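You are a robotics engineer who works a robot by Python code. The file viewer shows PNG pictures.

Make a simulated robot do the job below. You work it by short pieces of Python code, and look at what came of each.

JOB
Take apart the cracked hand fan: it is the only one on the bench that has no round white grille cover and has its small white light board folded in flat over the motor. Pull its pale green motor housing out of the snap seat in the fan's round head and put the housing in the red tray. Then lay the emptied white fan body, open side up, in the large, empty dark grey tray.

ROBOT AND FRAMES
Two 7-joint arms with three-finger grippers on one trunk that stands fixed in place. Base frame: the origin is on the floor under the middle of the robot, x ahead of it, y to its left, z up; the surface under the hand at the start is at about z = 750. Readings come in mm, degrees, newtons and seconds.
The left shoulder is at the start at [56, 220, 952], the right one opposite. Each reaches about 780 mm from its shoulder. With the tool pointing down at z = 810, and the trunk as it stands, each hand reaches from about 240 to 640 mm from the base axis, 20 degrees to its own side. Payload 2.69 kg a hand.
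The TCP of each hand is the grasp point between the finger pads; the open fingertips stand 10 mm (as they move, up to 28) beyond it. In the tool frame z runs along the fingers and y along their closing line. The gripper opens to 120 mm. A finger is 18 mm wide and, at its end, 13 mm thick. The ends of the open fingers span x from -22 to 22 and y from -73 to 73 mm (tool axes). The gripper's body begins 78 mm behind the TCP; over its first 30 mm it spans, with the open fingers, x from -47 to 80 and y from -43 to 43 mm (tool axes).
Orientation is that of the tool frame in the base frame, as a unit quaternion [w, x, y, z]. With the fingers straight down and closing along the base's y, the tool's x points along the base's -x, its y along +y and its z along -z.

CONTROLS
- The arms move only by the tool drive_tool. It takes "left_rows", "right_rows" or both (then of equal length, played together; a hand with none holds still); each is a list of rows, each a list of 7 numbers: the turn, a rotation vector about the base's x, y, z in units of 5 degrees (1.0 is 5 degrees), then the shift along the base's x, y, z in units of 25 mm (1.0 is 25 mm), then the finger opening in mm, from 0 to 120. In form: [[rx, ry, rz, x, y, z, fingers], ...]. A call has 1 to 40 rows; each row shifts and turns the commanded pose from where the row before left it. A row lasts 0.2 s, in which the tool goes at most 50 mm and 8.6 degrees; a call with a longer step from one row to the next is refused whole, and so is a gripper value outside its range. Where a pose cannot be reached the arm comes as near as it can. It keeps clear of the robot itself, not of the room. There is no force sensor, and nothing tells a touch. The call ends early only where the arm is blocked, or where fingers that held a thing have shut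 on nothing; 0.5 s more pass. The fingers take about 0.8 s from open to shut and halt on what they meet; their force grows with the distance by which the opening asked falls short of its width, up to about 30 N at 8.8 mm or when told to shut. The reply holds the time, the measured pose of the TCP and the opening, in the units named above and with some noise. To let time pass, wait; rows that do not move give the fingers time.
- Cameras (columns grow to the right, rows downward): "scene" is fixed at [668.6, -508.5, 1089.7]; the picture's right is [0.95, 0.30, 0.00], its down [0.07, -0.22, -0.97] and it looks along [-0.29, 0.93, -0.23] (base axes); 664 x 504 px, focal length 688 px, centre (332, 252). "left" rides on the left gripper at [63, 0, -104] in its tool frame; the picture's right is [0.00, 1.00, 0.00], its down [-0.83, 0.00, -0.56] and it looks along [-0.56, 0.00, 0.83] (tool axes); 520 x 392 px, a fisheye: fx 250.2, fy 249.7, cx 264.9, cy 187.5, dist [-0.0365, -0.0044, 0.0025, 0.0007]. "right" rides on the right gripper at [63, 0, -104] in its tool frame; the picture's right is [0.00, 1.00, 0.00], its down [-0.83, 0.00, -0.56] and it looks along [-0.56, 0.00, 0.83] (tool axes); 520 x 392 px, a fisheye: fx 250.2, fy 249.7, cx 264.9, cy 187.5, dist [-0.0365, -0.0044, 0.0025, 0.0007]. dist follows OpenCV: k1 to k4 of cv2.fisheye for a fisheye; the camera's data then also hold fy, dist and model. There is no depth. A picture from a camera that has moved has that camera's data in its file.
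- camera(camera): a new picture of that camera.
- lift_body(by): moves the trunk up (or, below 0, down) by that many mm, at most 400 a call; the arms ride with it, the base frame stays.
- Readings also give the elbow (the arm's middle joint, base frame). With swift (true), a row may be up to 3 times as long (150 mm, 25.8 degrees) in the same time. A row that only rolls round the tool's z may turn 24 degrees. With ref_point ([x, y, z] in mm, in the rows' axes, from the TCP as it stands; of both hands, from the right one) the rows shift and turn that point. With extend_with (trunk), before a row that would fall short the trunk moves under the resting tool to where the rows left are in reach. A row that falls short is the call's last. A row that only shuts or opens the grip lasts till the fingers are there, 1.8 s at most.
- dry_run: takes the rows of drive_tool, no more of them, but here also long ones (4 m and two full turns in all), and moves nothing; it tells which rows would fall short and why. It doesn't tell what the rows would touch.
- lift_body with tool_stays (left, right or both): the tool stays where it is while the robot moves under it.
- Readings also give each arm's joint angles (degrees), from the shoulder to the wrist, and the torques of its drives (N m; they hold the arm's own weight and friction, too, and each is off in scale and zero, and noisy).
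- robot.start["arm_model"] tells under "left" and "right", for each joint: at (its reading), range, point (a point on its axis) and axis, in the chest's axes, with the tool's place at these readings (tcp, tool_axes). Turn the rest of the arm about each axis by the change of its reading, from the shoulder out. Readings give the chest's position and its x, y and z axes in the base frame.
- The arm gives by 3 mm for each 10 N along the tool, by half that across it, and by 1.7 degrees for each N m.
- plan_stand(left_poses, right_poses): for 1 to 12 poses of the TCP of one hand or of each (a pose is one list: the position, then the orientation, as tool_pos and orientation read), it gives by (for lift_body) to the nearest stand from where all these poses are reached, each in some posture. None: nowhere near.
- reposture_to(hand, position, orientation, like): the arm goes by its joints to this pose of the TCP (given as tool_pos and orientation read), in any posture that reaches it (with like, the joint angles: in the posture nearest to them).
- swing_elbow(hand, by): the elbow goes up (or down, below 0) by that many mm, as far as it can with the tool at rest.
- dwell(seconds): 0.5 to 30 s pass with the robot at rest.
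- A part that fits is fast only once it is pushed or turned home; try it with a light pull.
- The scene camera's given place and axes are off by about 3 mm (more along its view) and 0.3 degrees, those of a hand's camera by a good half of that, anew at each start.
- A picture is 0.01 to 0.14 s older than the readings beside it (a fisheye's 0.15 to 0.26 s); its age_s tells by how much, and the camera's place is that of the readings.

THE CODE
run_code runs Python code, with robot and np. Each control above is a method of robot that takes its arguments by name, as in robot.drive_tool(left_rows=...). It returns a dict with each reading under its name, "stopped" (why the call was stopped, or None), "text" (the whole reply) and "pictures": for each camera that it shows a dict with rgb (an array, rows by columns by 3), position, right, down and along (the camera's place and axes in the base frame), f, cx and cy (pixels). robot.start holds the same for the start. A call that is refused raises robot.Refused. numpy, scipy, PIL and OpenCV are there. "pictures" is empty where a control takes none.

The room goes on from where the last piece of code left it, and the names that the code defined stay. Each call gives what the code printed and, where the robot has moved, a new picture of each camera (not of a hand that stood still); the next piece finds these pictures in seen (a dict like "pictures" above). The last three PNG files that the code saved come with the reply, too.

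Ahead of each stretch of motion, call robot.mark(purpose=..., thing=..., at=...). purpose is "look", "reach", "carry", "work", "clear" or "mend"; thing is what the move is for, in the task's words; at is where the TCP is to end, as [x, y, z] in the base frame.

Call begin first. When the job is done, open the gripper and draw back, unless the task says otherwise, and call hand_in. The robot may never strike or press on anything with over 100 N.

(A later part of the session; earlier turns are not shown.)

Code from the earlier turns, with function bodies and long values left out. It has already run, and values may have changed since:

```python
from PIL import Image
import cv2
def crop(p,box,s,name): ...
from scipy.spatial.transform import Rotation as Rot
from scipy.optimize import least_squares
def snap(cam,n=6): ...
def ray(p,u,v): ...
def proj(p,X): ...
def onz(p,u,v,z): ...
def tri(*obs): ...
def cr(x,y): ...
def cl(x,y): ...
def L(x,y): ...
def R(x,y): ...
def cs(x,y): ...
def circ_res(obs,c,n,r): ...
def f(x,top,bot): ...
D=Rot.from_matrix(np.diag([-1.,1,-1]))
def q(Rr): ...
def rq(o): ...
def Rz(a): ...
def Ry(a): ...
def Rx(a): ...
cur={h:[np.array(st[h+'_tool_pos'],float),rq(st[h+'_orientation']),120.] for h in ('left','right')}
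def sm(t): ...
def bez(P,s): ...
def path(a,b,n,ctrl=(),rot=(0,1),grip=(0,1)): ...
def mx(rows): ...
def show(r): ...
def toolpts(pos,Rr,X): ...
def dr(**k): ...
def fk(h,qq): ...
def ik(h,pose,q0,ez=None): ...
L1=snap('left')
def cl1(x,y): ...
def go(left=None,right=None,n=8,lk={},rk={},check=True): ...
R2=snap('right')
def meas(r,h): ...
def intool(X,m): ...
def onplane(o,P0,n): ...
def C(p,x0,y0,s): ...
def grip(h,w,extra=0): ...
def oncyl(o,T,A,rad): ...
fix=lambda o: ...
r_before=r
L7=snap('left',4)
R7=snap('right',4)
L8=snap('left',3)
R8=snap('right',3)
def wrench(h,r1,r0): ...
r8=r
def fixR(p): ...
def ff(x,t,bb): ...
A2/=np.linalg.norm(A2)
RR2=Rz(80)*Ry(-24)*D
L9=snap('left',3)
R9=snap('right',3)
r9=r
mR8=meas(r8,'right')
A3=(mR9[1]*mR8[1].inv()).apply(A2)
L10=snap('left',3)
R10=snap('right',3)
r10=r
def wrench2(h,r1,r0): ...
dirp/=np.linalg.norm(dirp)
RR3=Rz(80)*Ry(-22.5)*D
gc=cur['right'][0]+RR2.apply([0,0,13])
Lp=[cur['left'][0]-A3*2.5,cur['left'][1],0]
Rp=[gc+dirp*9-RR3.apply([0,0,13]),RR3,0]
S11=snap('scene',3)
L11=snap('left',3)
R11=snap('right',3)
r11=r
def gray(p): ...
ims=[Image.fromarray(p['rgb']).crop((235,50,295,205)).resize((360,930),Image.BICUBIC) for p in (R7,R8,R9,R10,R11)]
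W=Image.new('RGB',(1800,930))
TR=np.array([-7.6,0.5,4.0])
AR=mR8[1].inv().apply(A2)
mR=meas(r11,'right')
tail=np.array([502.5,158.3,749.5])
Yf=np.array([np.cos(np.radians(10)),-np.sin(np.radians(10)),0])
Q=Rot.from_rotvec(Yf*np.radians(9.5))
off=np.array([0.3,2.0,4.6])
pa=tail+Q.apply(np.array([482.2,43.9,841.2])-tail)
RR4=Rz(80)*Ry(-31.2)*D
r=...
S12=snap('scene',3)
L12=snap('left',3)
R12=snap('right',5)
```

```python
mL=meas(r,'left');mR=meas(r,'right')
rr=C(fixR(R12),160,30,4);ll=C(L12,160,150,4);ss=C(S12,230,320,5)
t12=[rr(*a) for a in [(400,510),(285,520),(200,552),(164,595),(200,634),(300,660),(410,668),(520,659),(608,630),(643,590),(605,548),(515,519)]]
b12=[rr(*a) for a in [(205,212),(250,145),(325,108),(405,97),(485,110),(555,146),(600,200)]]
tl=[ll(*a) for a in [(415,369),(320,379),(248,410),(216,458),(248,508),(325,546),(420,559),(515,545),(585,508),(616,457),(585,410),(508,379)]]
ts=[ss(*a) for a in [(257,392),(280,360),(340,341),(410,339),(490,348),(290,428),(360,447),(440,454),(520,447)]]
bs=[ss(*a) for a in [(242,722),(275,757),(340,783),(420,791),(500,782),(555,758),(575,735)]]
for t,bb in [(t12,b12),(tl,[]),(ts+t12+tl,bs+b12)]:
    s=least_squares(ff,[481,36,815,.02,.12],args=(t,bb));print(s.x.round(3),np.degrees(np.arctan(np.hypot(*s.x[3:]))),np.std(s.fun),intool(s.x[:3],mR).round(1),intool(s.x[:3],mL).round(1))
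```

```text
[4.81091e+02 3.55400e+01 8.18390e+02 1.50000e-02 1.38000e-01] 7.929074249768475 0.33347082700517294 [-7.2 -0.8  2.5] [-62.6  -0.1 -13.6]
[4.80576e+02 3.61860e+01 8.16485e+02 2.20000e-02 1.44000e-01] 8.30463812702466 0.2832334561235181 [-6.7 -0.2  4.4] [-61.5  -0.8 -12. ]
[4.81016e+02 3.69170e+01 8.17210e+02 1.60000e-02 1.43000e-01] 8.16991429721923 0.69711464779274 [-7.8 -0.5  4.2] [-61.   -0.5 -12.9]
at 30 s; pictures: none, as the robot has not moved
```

```python
Pn=cur['right'][0]+RR4.apply([-1.9,-0.6,-7.2])
robot.mark(purpose='mend',thing='pale green motor housing',at=Pn.round().tolist())
d=(Pn-cur['right'][0])/25
r=robot.drive_tool(right_rows=[[0,0,0,*(d*.5),72],[0,0,0,*(d*.5),68],[0,0,0,0,0,0,0]])
cur['right']=[Pn,RR4,0];show(r);r13=r
print(wrench2('left',r,r_before));print(wrench2('right',r,r_before))
S13=snap('scene',3);L13=snap('left',3);R13=snap('right',5)
crop(L13,(160,150,380,310),4,'a.png');crop(S13,(230,320,430,500),5,'b.png');crop(R13,(160,30,380,250),4,'c.png')
```

```text
stopped None t 31.7
left [490.9, 90.5, 786.3] cmd [491.2  91.4 785.5] rot err [ 0.48 -0.49 -0.12] w 32.7 
  q [134.0, 31.4, 75.4, 84.8, -62.8, -73.6, -51.6] tq [10.49, -0.23, 7.22, -0.55, 0.1, 0.0, 0.15] elbow [310.5, 347.4, 1013.8]
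right [479.1, 26.3, 823.0] cmd [479.8  26.4 823.3] rot err [-0.1  -0.07  0.04] w 59.7 
  q [130.8, 25.6, 84.8, 92.3, -70.7, -59.5, -16.2] tq [19.5, 0.89, 8.16, -1.35, 0.29, 0.66, 0.17] elbow [326.2, -318.7, 1007.5]
(array([-1.16,  1.61, -6.03, -0.15,  0.09, -0.01]), array([-0.29, -0.3 ,  0.67,  0.26, -0.08, -0.03,  0.02]))
(array([ 0.44,  1.23, -0.55, -0.07, -0.05,  0.05]), array([ 0.48,  0.36, -0.55,  0.03,  0.03,  0.03, -0.  ]))
at 32 s; pictures: scene, right, a.png, b.png, c.png
```

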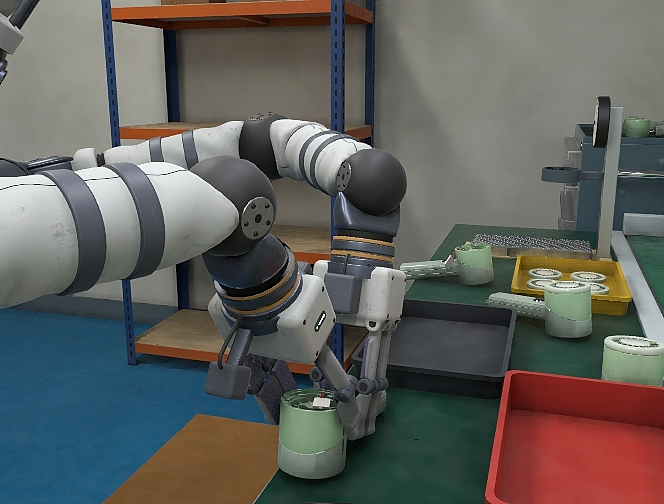

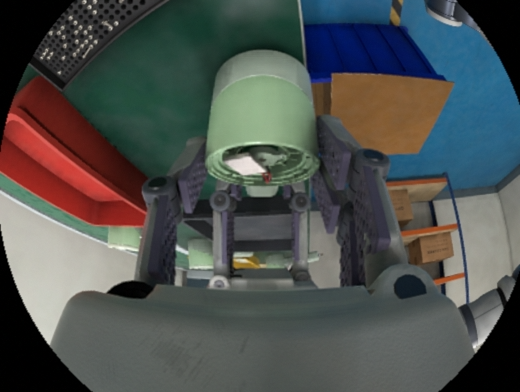

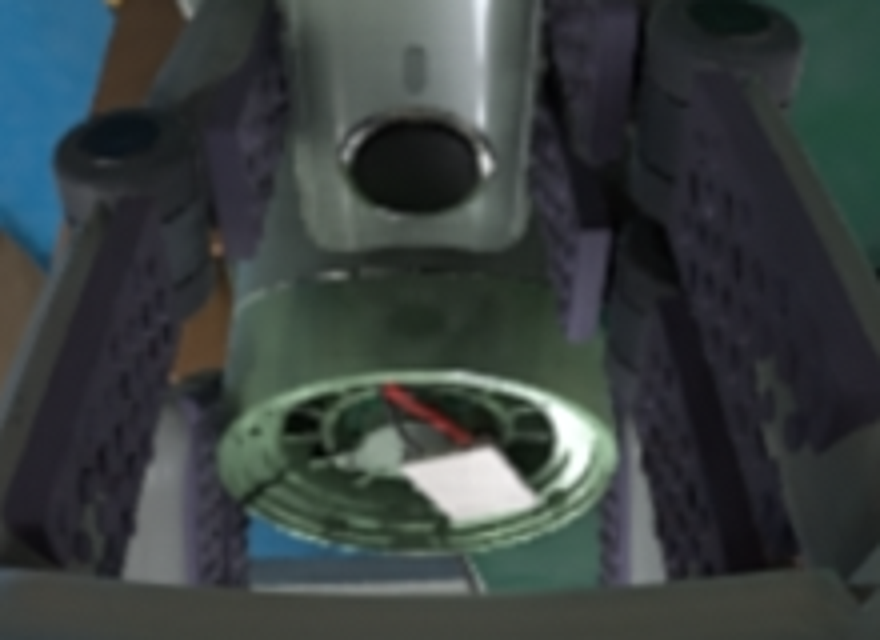

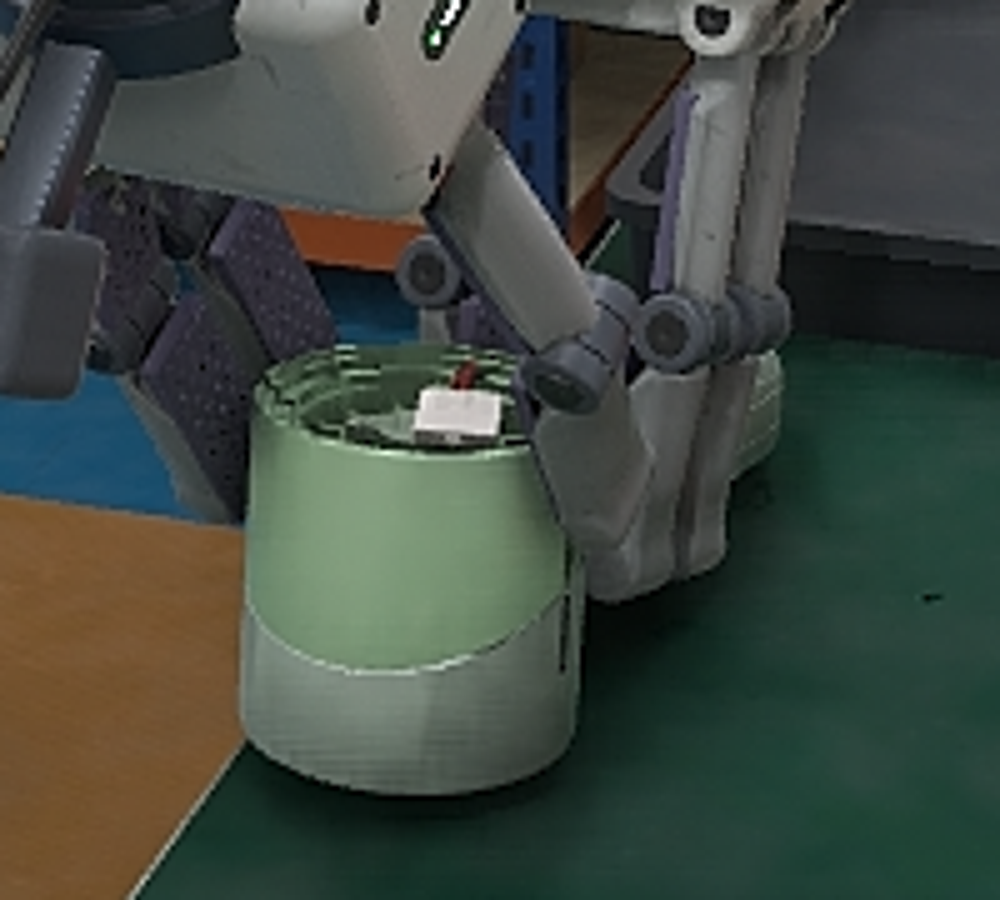

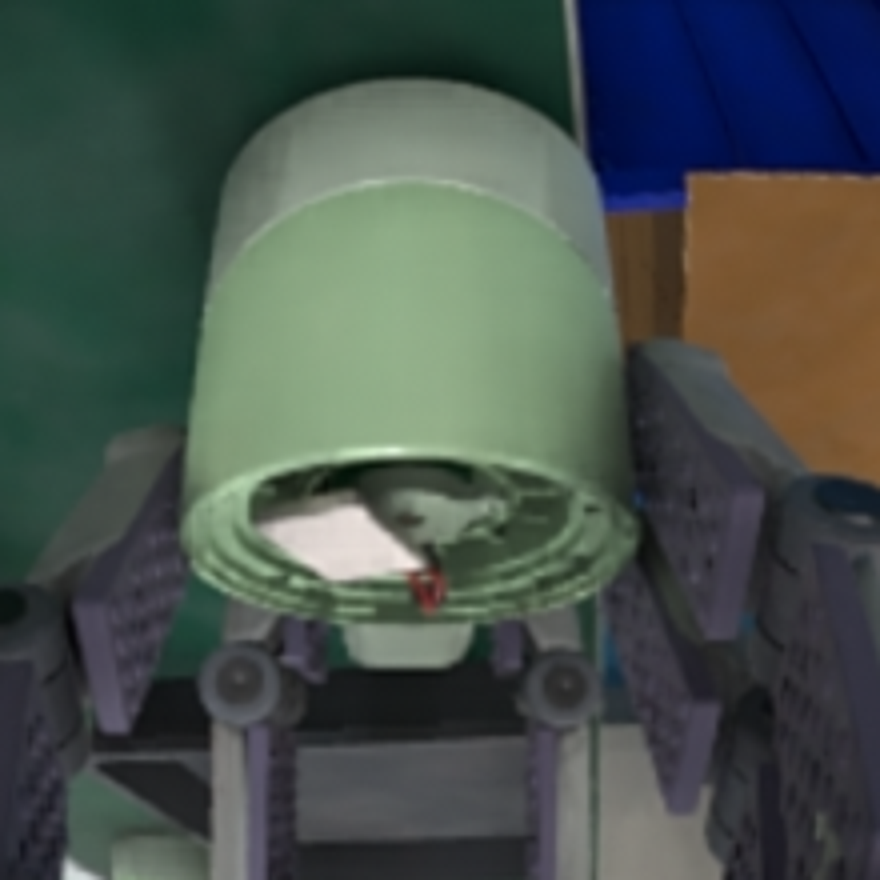

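```python
A4=np.array([0.02,0.135,1]);A4/=np.linalg.norm(A4)
dirp=np.array([0.04,0.22,1]);dirp/=np.linalg.norm(dirp)
Lp=[cur['left'][0]-A4*9,cur['left'][1],0];Rp=[cur['right'][0]+dirp*13,RR4,0]
robot.mark(purpose='work',thing='pale green motor housing',at=Rp[0].round().tolist())
r=go(Lp,Rp,n=8);r14=r
print(wrench2('left',r,r_before));print(wrench2('right',r,r13))
S14=snap('scene',3);L14=snap('left',3);R14=snap('right',3)
crop(L14,(160,150,380,310),4,'a.png');crop(S14,(230,320,430,500),5,'b.png');crop(R14,(160,30,380,250),4,'c.png')
```

```text
[(np.float64(0.0), np.float64(1.7)), (np.float64(0.0), np.float64(2.4))]
stopped None t 33.8
left [490.7, 91.7, 790.1] cmd [491.   90.2 776.6] rot err [-0.72 -0.12  0.01] w 32.7 
  q [132.6, 32.2, 77.4, 84.5, -63.2, -74.1, -52.0] tq [6.31, -2.28, 1.71, 0.41, -0.48, -0.27, 0.08] elbow [309.7, 350.0, 1010.2]
right [480.6, 28.3, 827.8] cmd [480.3  29.2 836. ] rot err [-1.17  0.03  0.29] w 59.7 
  q [131.8, 24.2, 84.6, 90.8, -69.9, -61.0, -16.3] tq [27.13, 0.55, 11.68, -1.51, 0.64, 1.59, 0.2] elbow [328.1, -313.3, 1014.2]
(array([ -0.66,  -0.48, -19.6 ,  -0.09,   0.09,  -0.07]), array([-1.93,  0.54,  2.03,  0.37, -0.12, -0.04,  0.02]))
(array([-1.92, -0.96, 12.58, -0.22, -0.15, -0.11]), array([-2.4 ,  1.02,  1.16, -0.34,  0.06, -0.01, -0.03]))
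at 34 s; pictures: scene, right, a.png, b.png, c.png
```

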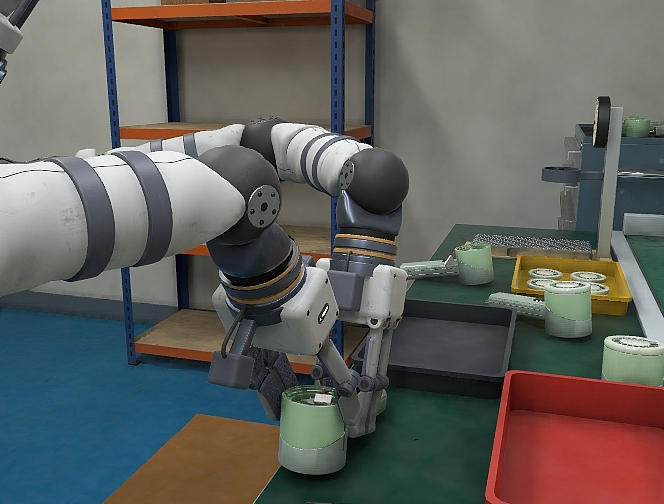

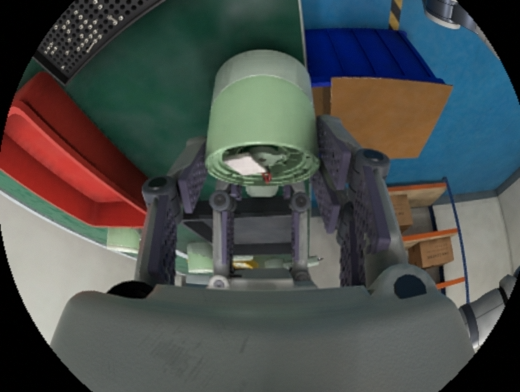

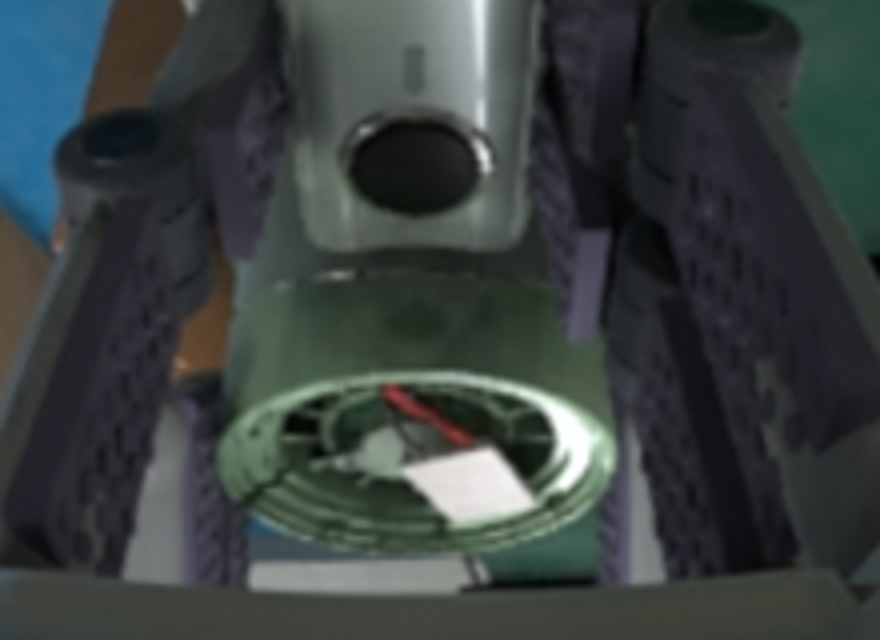

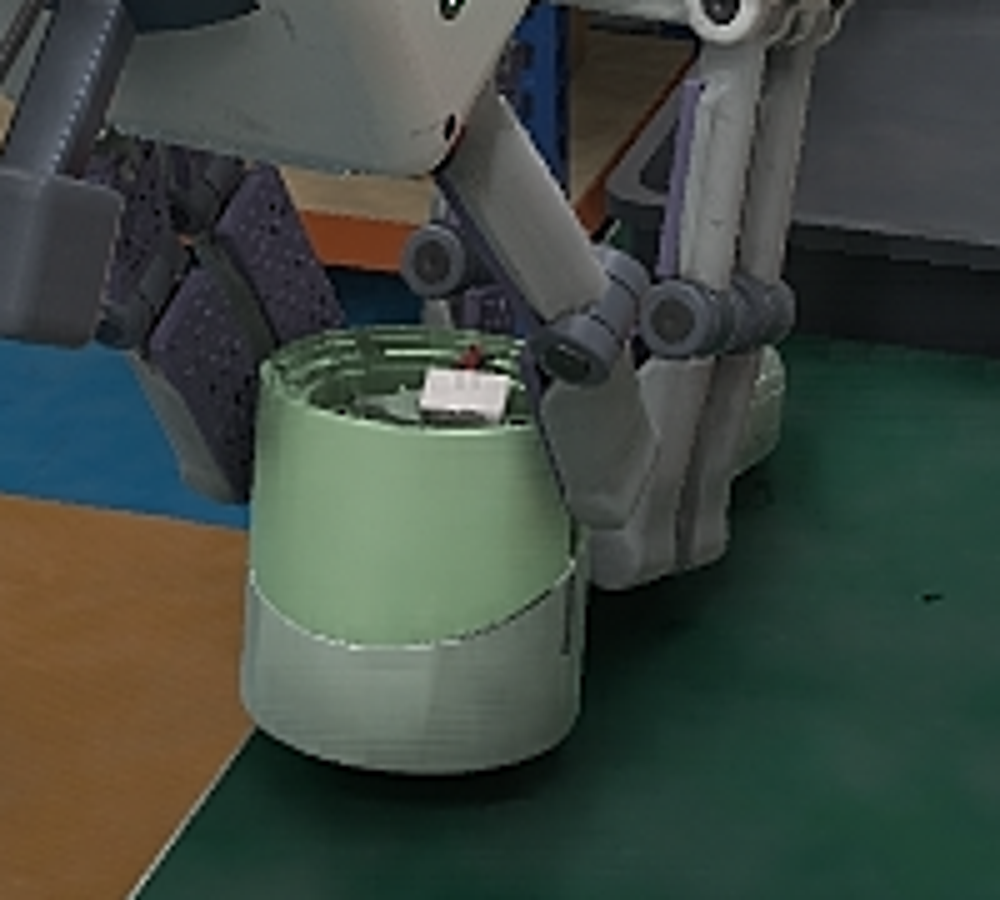

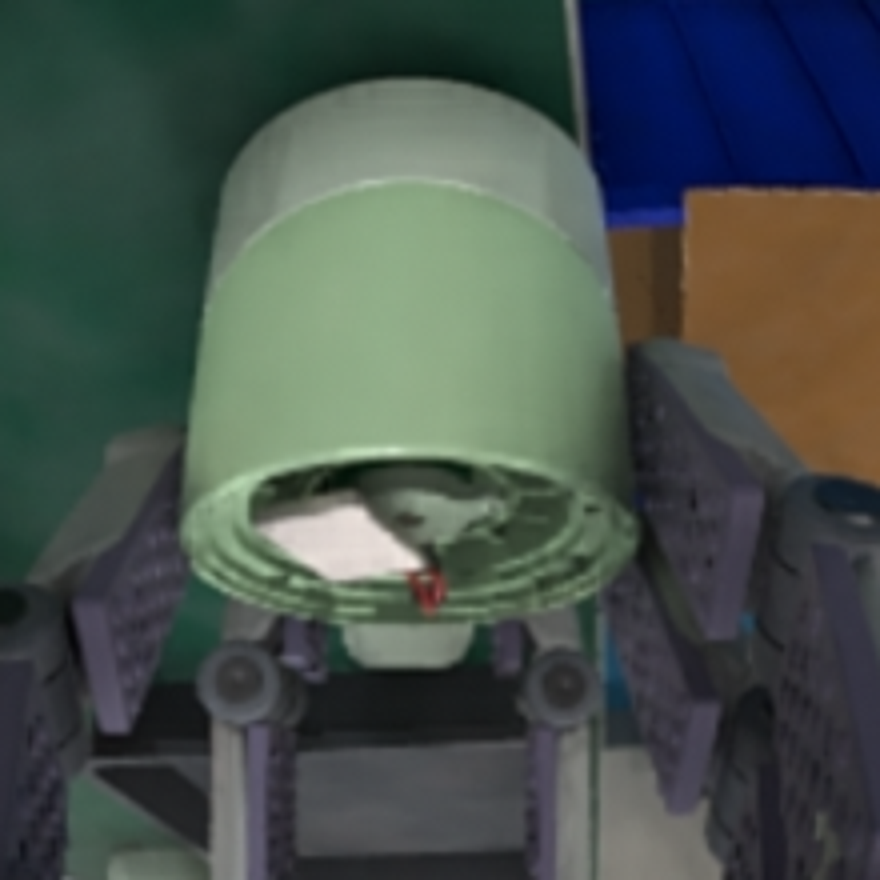

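```python
def pull(dl_,dr_,n=5):
    global r
    Lp=[cur['left'][0]-A4*dl_,cur['left'][1],0];Rp=[cur['right'][0]+dirp*dr_,cur['right'][1],0]
    robot.mark(purpose='work',thing='pale green motor housing',at=Rp[0].round().tolist())
    r=go(Lp,Rp,n=n)
    print(wrench2('left',r,r_before));print(wrench2('right',r,r13))
def look():
    global Sx,Lx,Rx_
    Sx=snap('scene',3);Lx=snap('left',3);Rx_=snap('right',3)
    crop(Lx,(160,150,380,310),4,'a.png');crop(Sx,(230,320,430,500),5,'b.png');crop(Rx_,(160,10,380,230),4,'c.png')
pull(5,9);r15=r;look()
```

```text
[(np.float64(0.0), np.float64(1.5)), (np.float64(0.0), np.float64(2.7))]
stopped None t 35.0
left [490.9, 92.4, 786.6] cmd [490.9  89.5 771.6] rot err [-0.16 -0.24  0.1 ] w 32.7 
  q [132.5, 31.8, 77.0, 84.4, -63.6, -73.9, -51.7] tq [1.78, -4.53, -3.0, 1.55, -0.51, 0.74, 0.03] elbow [313.8, 349.9, 1008.4]
right [479.5, 30.5, 843.9] cmd [480.6  31.1 844.8] rot err [-0.18 -0.32  0.05] w 59.7 
  q [132.9, 24.3, 85.7, 90.2, -68.6, -61.6, -16.6] tq [20.77, 0.59, 8.51, -0.75, 0.6, 1.11, 0.28] elbow [324.1, -313.7, 1018.0]
(array([  1.88,  -7.16, -34.35,  -0.25,   0.12,  -0.11]), array([-3.41,  0.11,  3.65,  0.44, -0.22, -0.11,  0.04]))
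(array([-0.92,  1.72,  1.34,  0.01, -0.03, -0.13]), array([-0.78, -0.38,  0.54, -0.32,  0.02, -0.04, -0.02]))
at 35 s; pictures: scene, right, a.png, b.png, c.png
```

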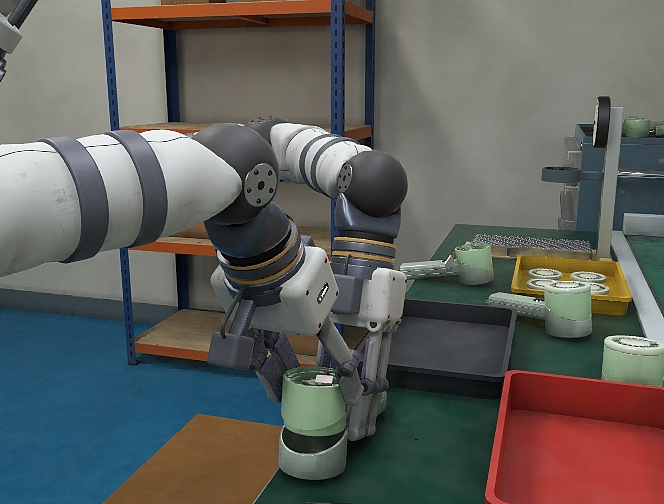

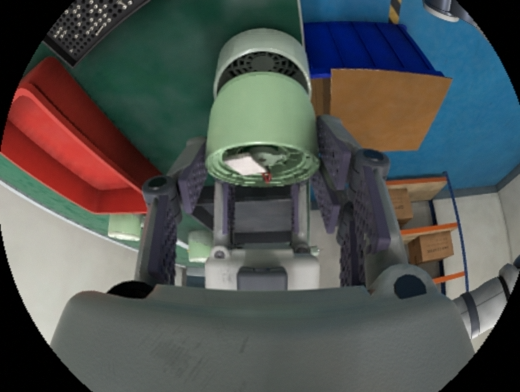

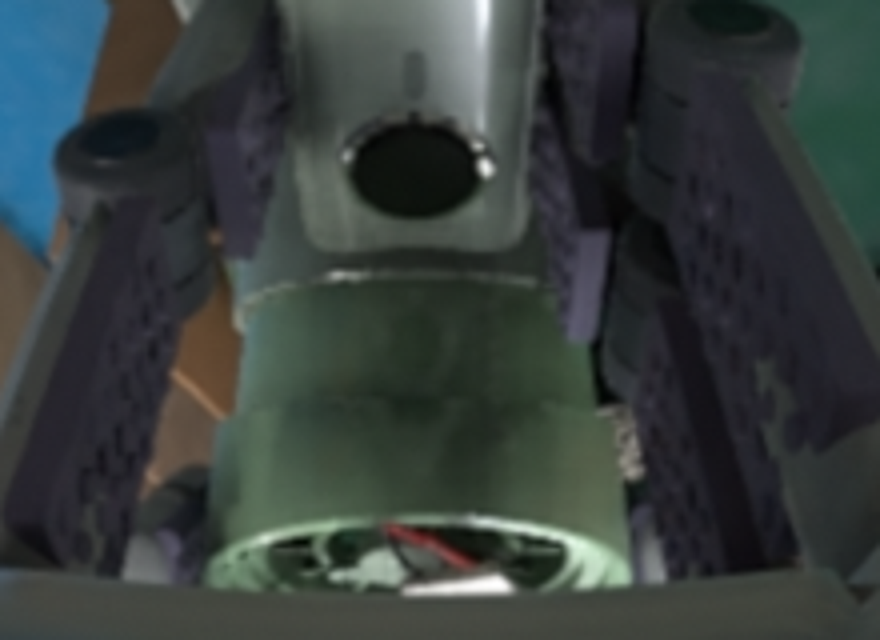

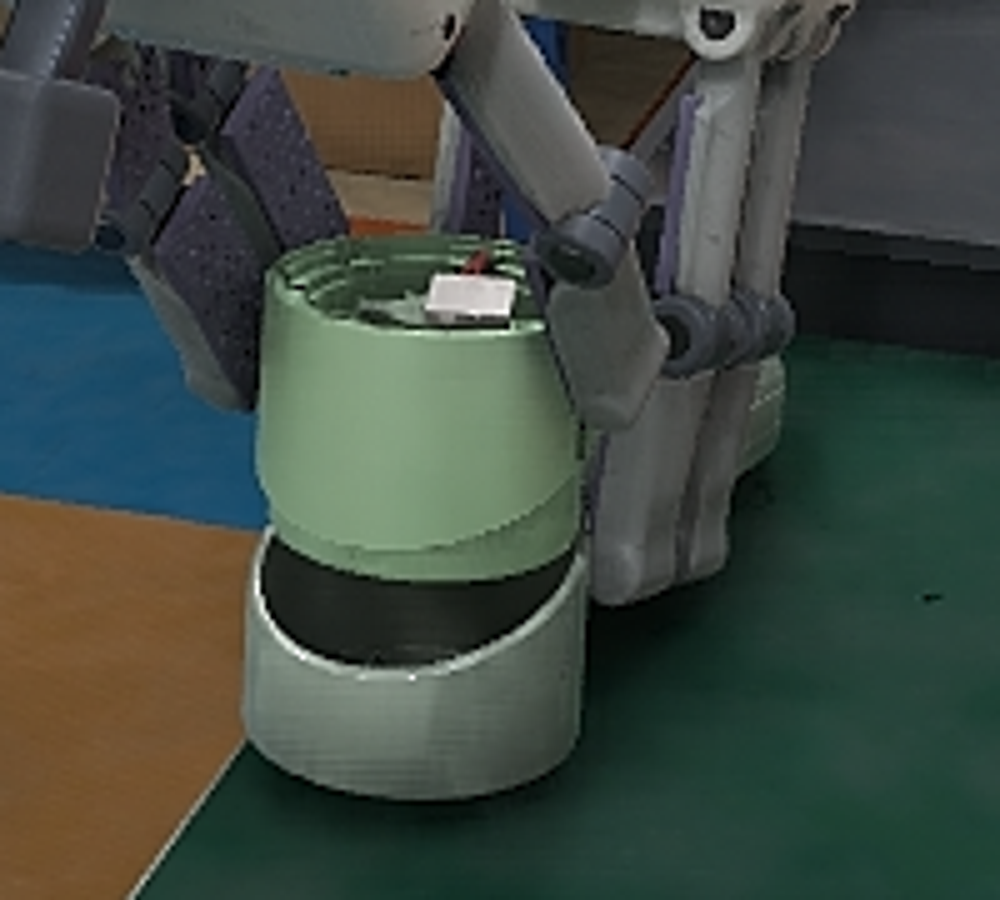

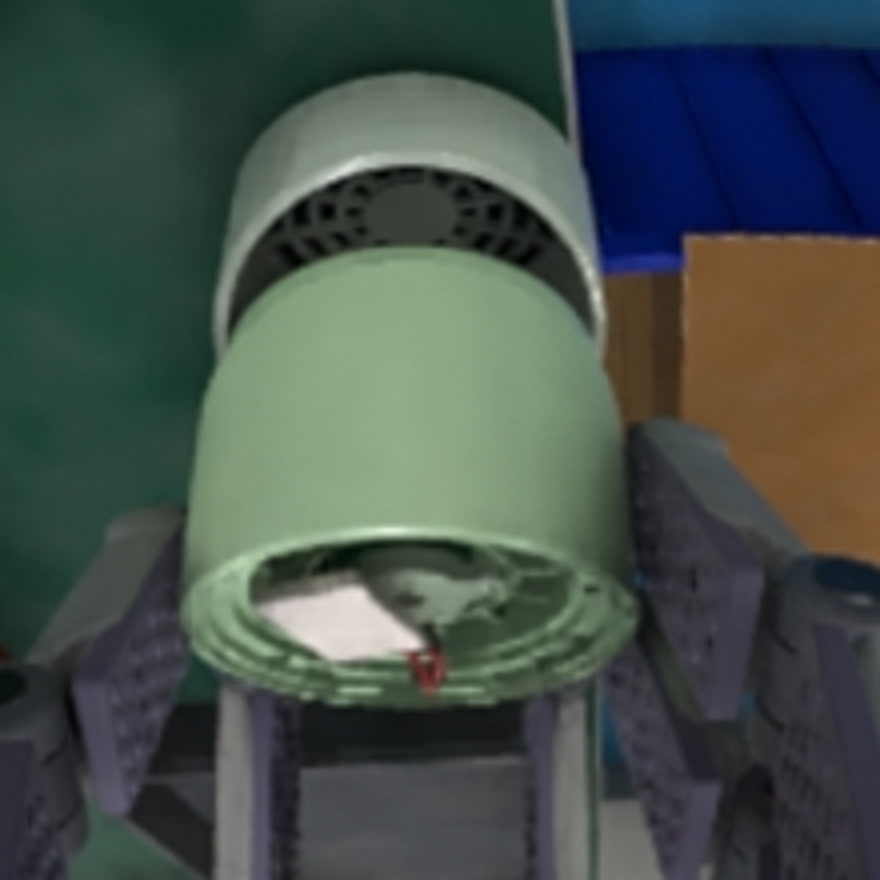

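```python
mL=meas(r,'left');mR=meas(r,'right');S15,L15,R15=Sx,Lx,Rx_
rr=C(fixR(R15),160,10,4);ss=C(S15,230,320,5)
t=[rr(*a) for a in [(405,524),(295,536),(215,570),(183,618),(215,662),(305,694),(415,704),(520,692),(605,658),(638,610),(602,565),(515,535)]]
bb=[rr(*a) for a in [(245,305),(310,262),(405,243),(500,258),(570,302)]]
ts=[ss(*a) for a in [(266,280),(290,250),(350,234),(430,233),(500,241),(300,315),(370,333),(450,339),(530,334)]]
bs=[ss(*a) for a in [(275,535),(320,565),(380,579),(440,583),(510,575),(560,557)]]
def f3(x):
    n=np.array([x[3],x[4],1]);n/=np.linalg.norm(n);return circ_res(t+ts,x[:3],n,31)+circ_res(bb+bs,x[:3]-n*x[5],n,x[6])
s=least_squares(f3,[481,39,838,.02,.13,45,29]);print(s.x.round(3),np.std(s.fun))
nH=np.array([*s.x[3:5],1]);nH/=np.linalg.norm(nH)
TH=intool(s.x[:3],mR);AH=mR[1].inv().apply(nH);HH=s.x[5];print(TH,AH,np.degrees(np.arctan2(-AH[0],-AH[2])))
from PIL import ImageDraw
def overlay(p,polys,box,sc,name):
    im=Image.fromarray(p['rgb']).crop(box);im=im.resize((im.width*sc,im.height*sc),Image.BICUBIC);d=ImageDraw.Draw(im)
    for X,col in polys:
        X=np.array(X,float);Y=np.concatenate([np.linspace(a,b_,15) for a,b_ in zip(X,np.roll(X,-1,0))])
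        U=(proj(p,Y)+.5-box[:2])*sc;d.line([tuple(u) for u in U],fill=col,width=1)
    im.save(name)
def rect(x0,x1,y0,y1,z): return [[x0,y0,z],[x1,y0,z],[x1,y1,z],[x0,y1,z]]
polys=[(rect(637,805,-53,207,795),'yellow'),(rect(650,792,-40,194,753),'cyan'),(rect(459,640,218,478,779),'yellow'),(rect(472,627,231,465,753),'cyan')]
overlay(fixR(R2),polys,(30,50,290,250),4,'a.png');overlay(S15,polys,(340,280,664,504),4,'b.png');overlay(L1,polys,(90,70,480,310),3,'c.png')
```

```text
[4.82022e+02 3.86760e+01 8.37729e+02 1.40000e-02 1.26000e-01 4.43270e+01
 2.86690e+01] 0.5148474801742466
[-4.08026156 -1.0328081   9.6733494 ] [-0.61986998  0.00179575 -0.78470248] 38.30671321089183
at 35 s; pictures: a.png, b.png, c.png
```

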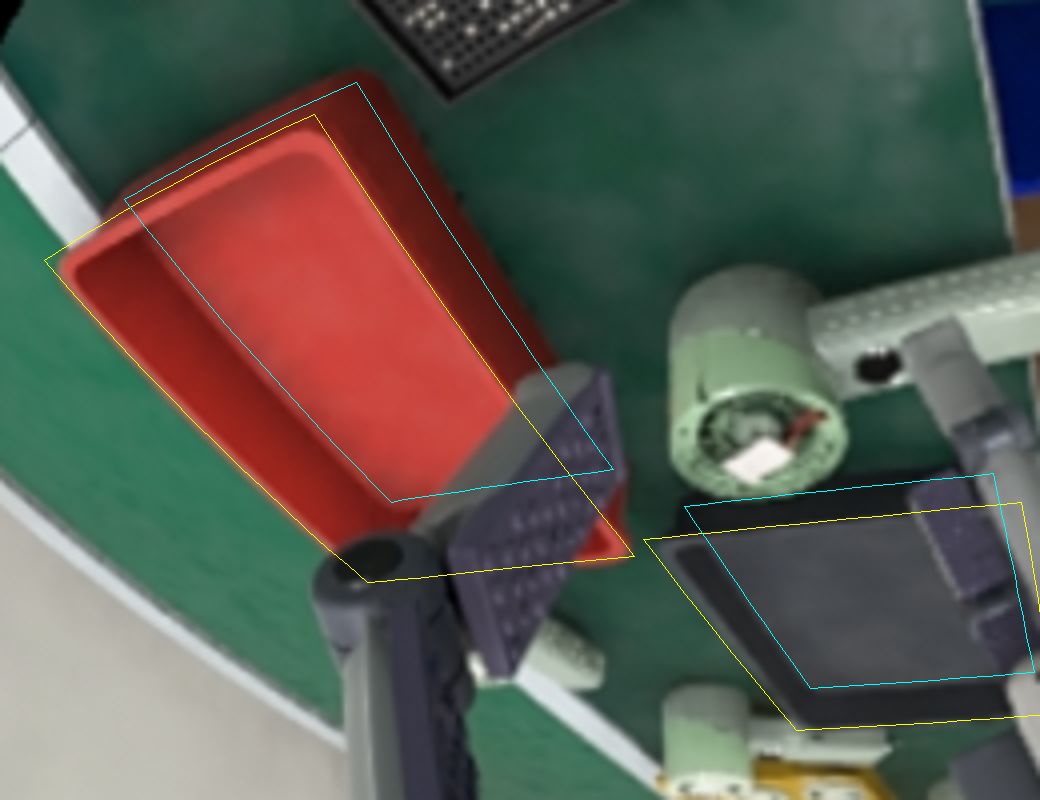

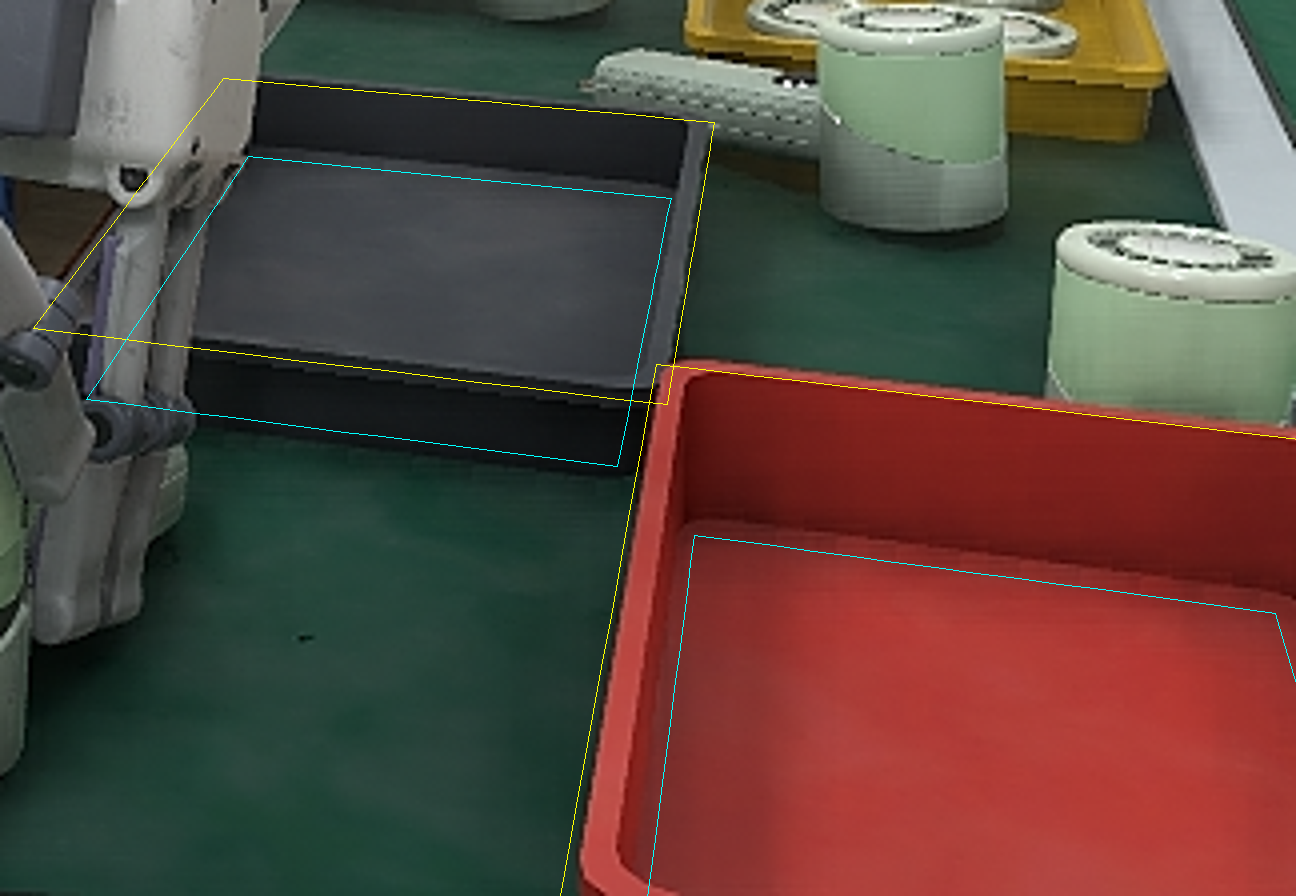

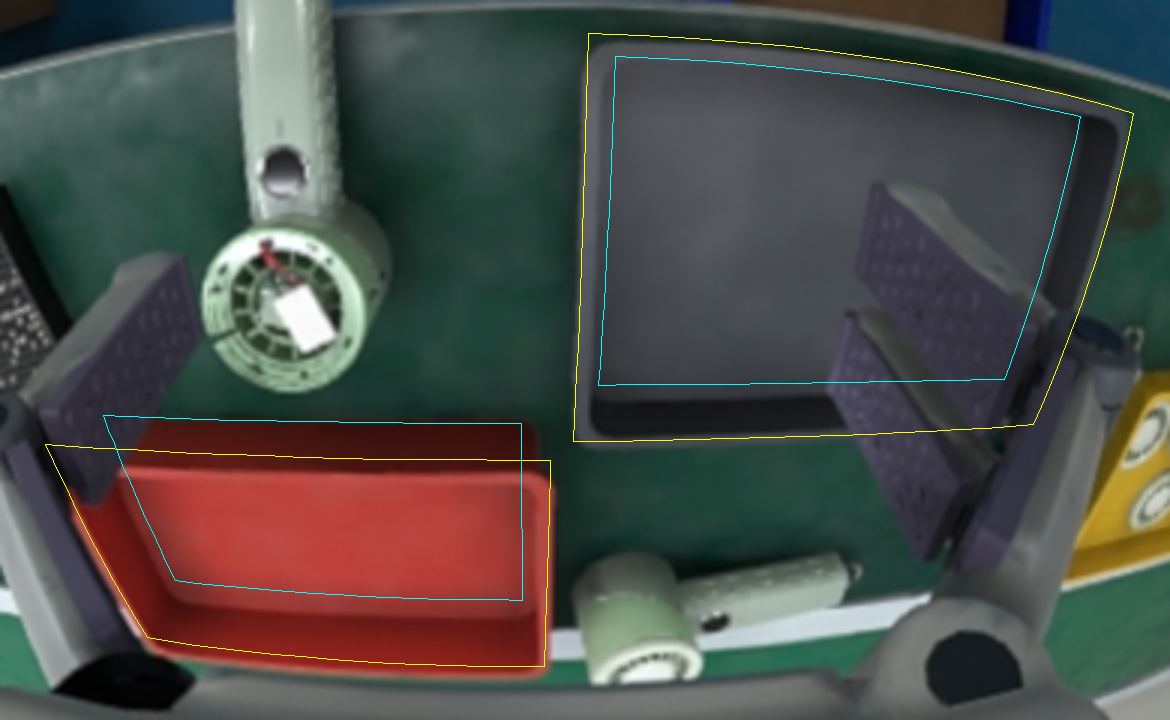

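```python
RT=Rz(9)*Ry(-38.7)*D
Pt=np.array([700,27,753+44.5])-RT.apply([-4.5,0,9.9]);print(Pt)
Ra=[Pt+[-2,0,60],Rz(9)*Ry(-40)*D,0]
n=20
rk=dict(ctrl=[[483,35,885],[475,-25,872],[600,5,872]],rot=(.15,1))
rows=path(cur['right'],Ra,n,**rk)
print((cur['right'][0]+25*np.cumsum(np.array(rows)[:,3:6],0)).round(),mx(rows))
print(dr(right_rows=rows+path(Ra,[Pt,RT,0],6)))
```

```text
[690.41760661  25.48229799 802.41266908]
[[481.  31. 846.]
 [481.  31. 849.]
 [481.  31. 853.]
 [482.  29. 858.]
 [483.  26. 863.]
 [485.  22. 867.]
 [489.  17. 870.]
 [496.  12. 872.]
 [507.   7. 873.]
 [522.   4. 873.]
 [540.   3. 872.]
 [562.   3. 871.]
 [585.   5. 870.]
 [608.   9. 869.]
 [630.  13. 867.]
 [650.  17. 866.]
 [666.  20. 865.]
 [678.  23. 863.]
 [686.  25. 863.]
 [688.  25. 862.]] (np.float64(6.3), np.float64(23.7))
every row is in reach
at 35 s; pictures: scene
```

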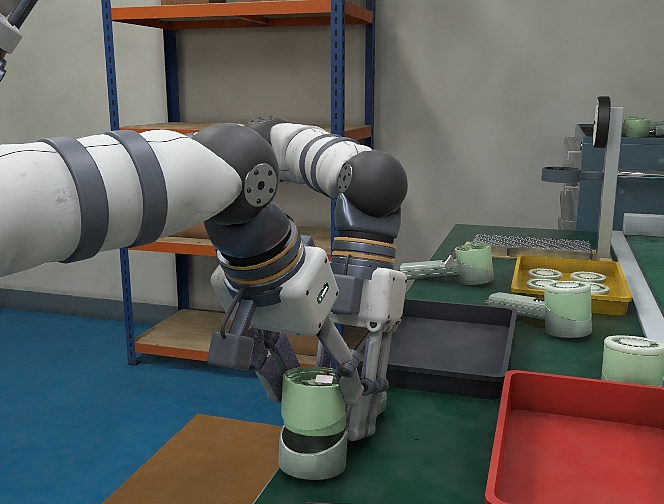

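```python
Lr=[np.array([491,91.5,785.5]),cur['left'][1],0]
lrows=path(cur['left'],Lr,4)+path(Lr,Lr,n-4)
robot.mark(purpose='carry',thing='pale green motor housing',at=Pt.round().tolist())
r=robot.drive_tool(left_rows=lrows,right_rows=rows);cur['left']=Lr;cur['right']=Ra;show(r)
S16=snap('scene',4);R16=snap('right',4)
crop(S16,(400,220,664,504),4,'b.png')
overlay(fixR(R16),[(rect(641,808,-46,210,797),'yellow'),([[700+29*np.cos(t),27+29*np.sin(t),753] for t in np.linspace(0,6.28,20)],'cyan')],(60,0,460,300),3,'c.png')
```

```text
stopped None t 39.3
left [491.1, 92.4, 786.7] cmd [491.   91.5 785.5] rot err [-0.3  -0.07  0.08] w 32.7 
  q [132.8, 31.9, 76.7, 84.5, -63.1, -73.9, -51.8] tq [11.58, -0.7, 8.25, -0.52, -0.01, 0.15, 0.05] elbow [311.2, 349.5, 1009.2]
right [687.6, 27.2, 863.9] cmd [688.4  25.5 862.4] rot err [0.18 0.02 0.22] w 59.7 
  q [134.8, -6.2, 70.1, 40.2, -88.6, -56.8, 42.1] tq [23.68, 2.04, 4.83, -3.6, -0.69, 0.82, 0.27] elbow [334.8, -162.1, 1020.8]
at 39 s; pictures: scene, right, b.png, c.png
```

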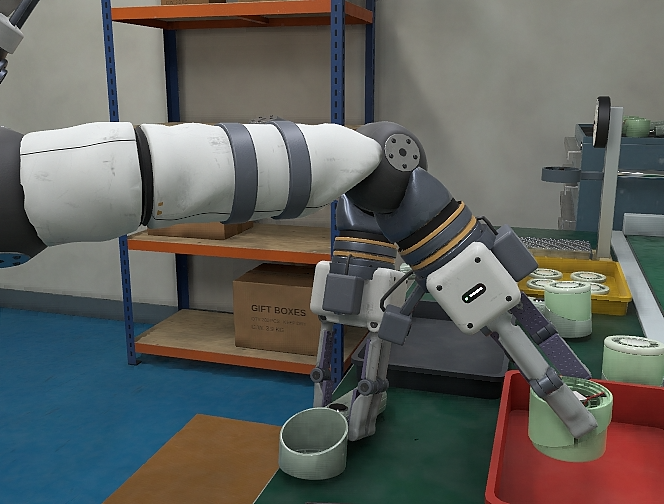

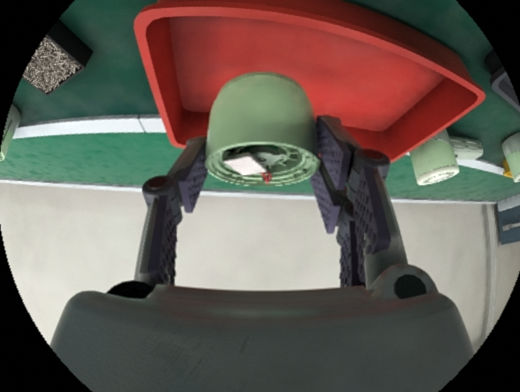

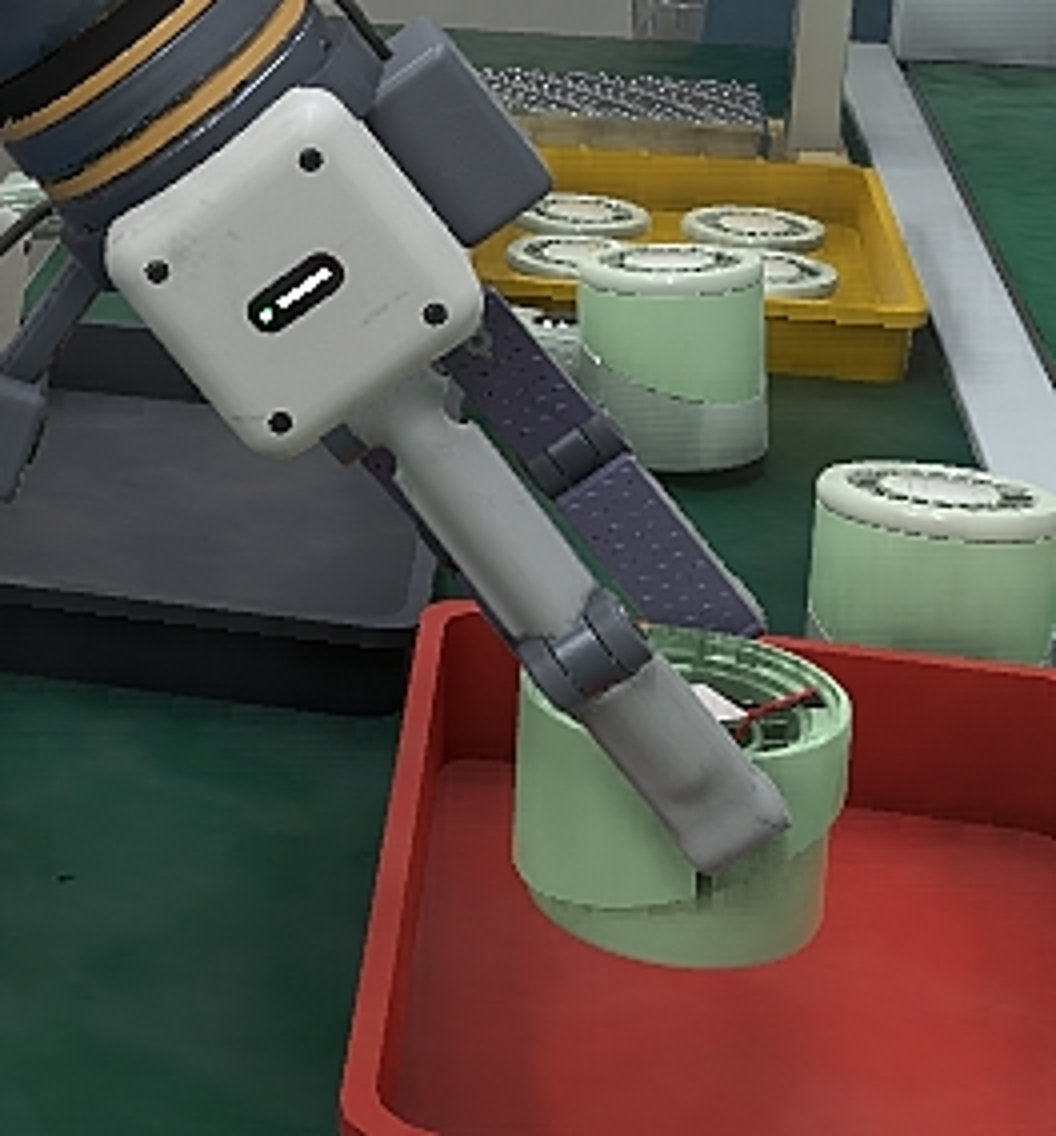

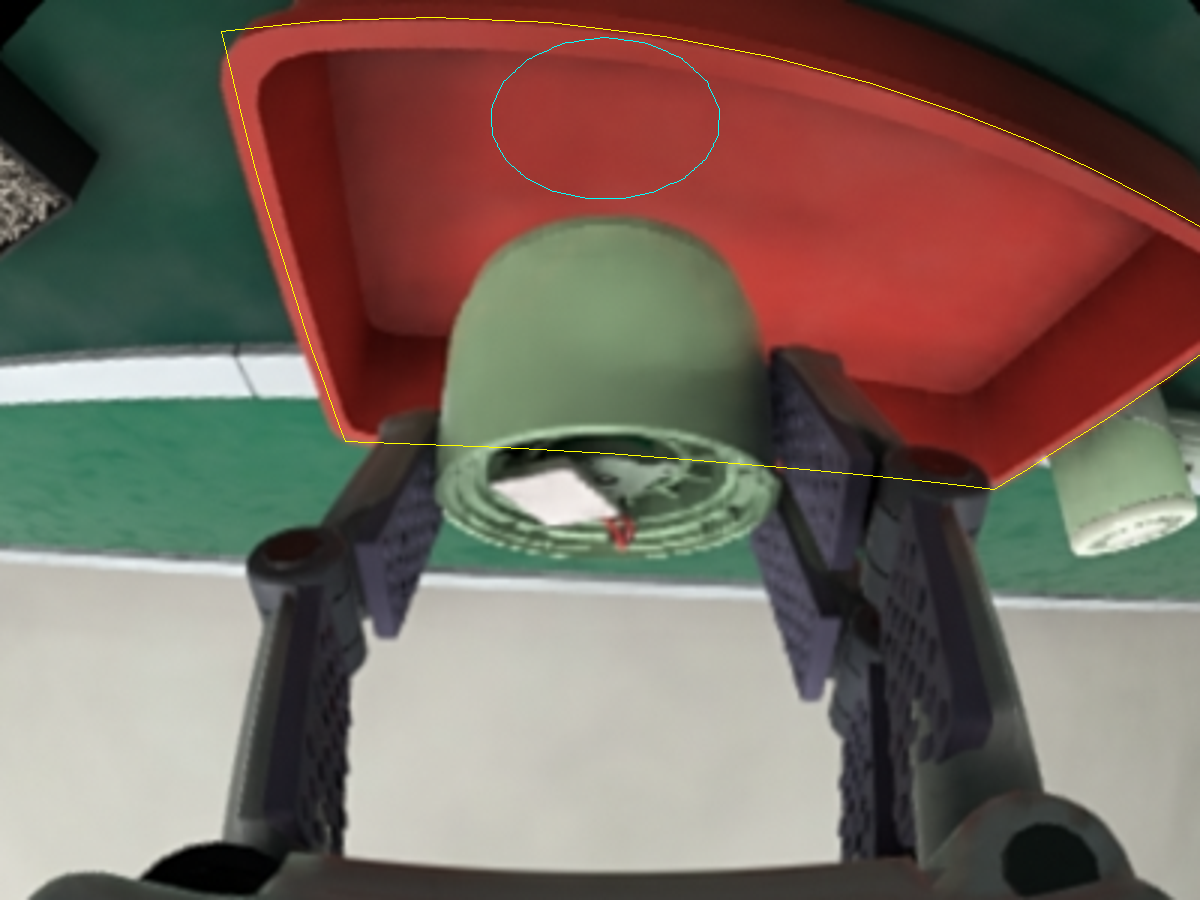

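```python
r16=r
Pt=np.array([692,26,801.8])
robot.mark(purpose='carry',thing='pale green motor housing',at=Pt.round().tolist())
r=go(None,[Pt,RT,0],n=8);print(wrench2('right',r,r16))
S17=snap('scene',4);R17=snap('right',4)
crop(S17,(440,340,664,504),5,'b.png')
```

```text
[(np.float64(0.2), np.float64(11.1))]
stopped None t 41.2
left [490.7, 92.4, 786.9] cmd [491.   91.5 785.5] rot err [-0.14 -0.08  0.07] w 32.7 
  q [133.5, 31.7, 76.0, 84.5, -62.8, -73.7, -51.8] tq [12.73, -0.7, 9.93, -0.15, 0.3, 0.4, 0.05] elbow [313.1, 351.4, 1011.2]
right [690.6, 26.3, 806.8] cmd [692.   26.  801.8] rot err [-0.09 -0.21 -0.04] w 59.7 
  q [128.6, -7.1, 69.3, 38.4, -92.2, -53.6, 43.1] tq [18.59, 1.36, 4.14, -2.61, -0.24, 0.32, 0.17] elbow [336.2, -156.2, 991.7]
(array([ 1.95,  0.9 , -7.81, -0.06,  0.01,  0.07]), array([ 0.35,  0.19, -0.51,  0.17,  0.01,  0.02,  0.01]))
at 41 s; pictures: scene, right, b.png
```

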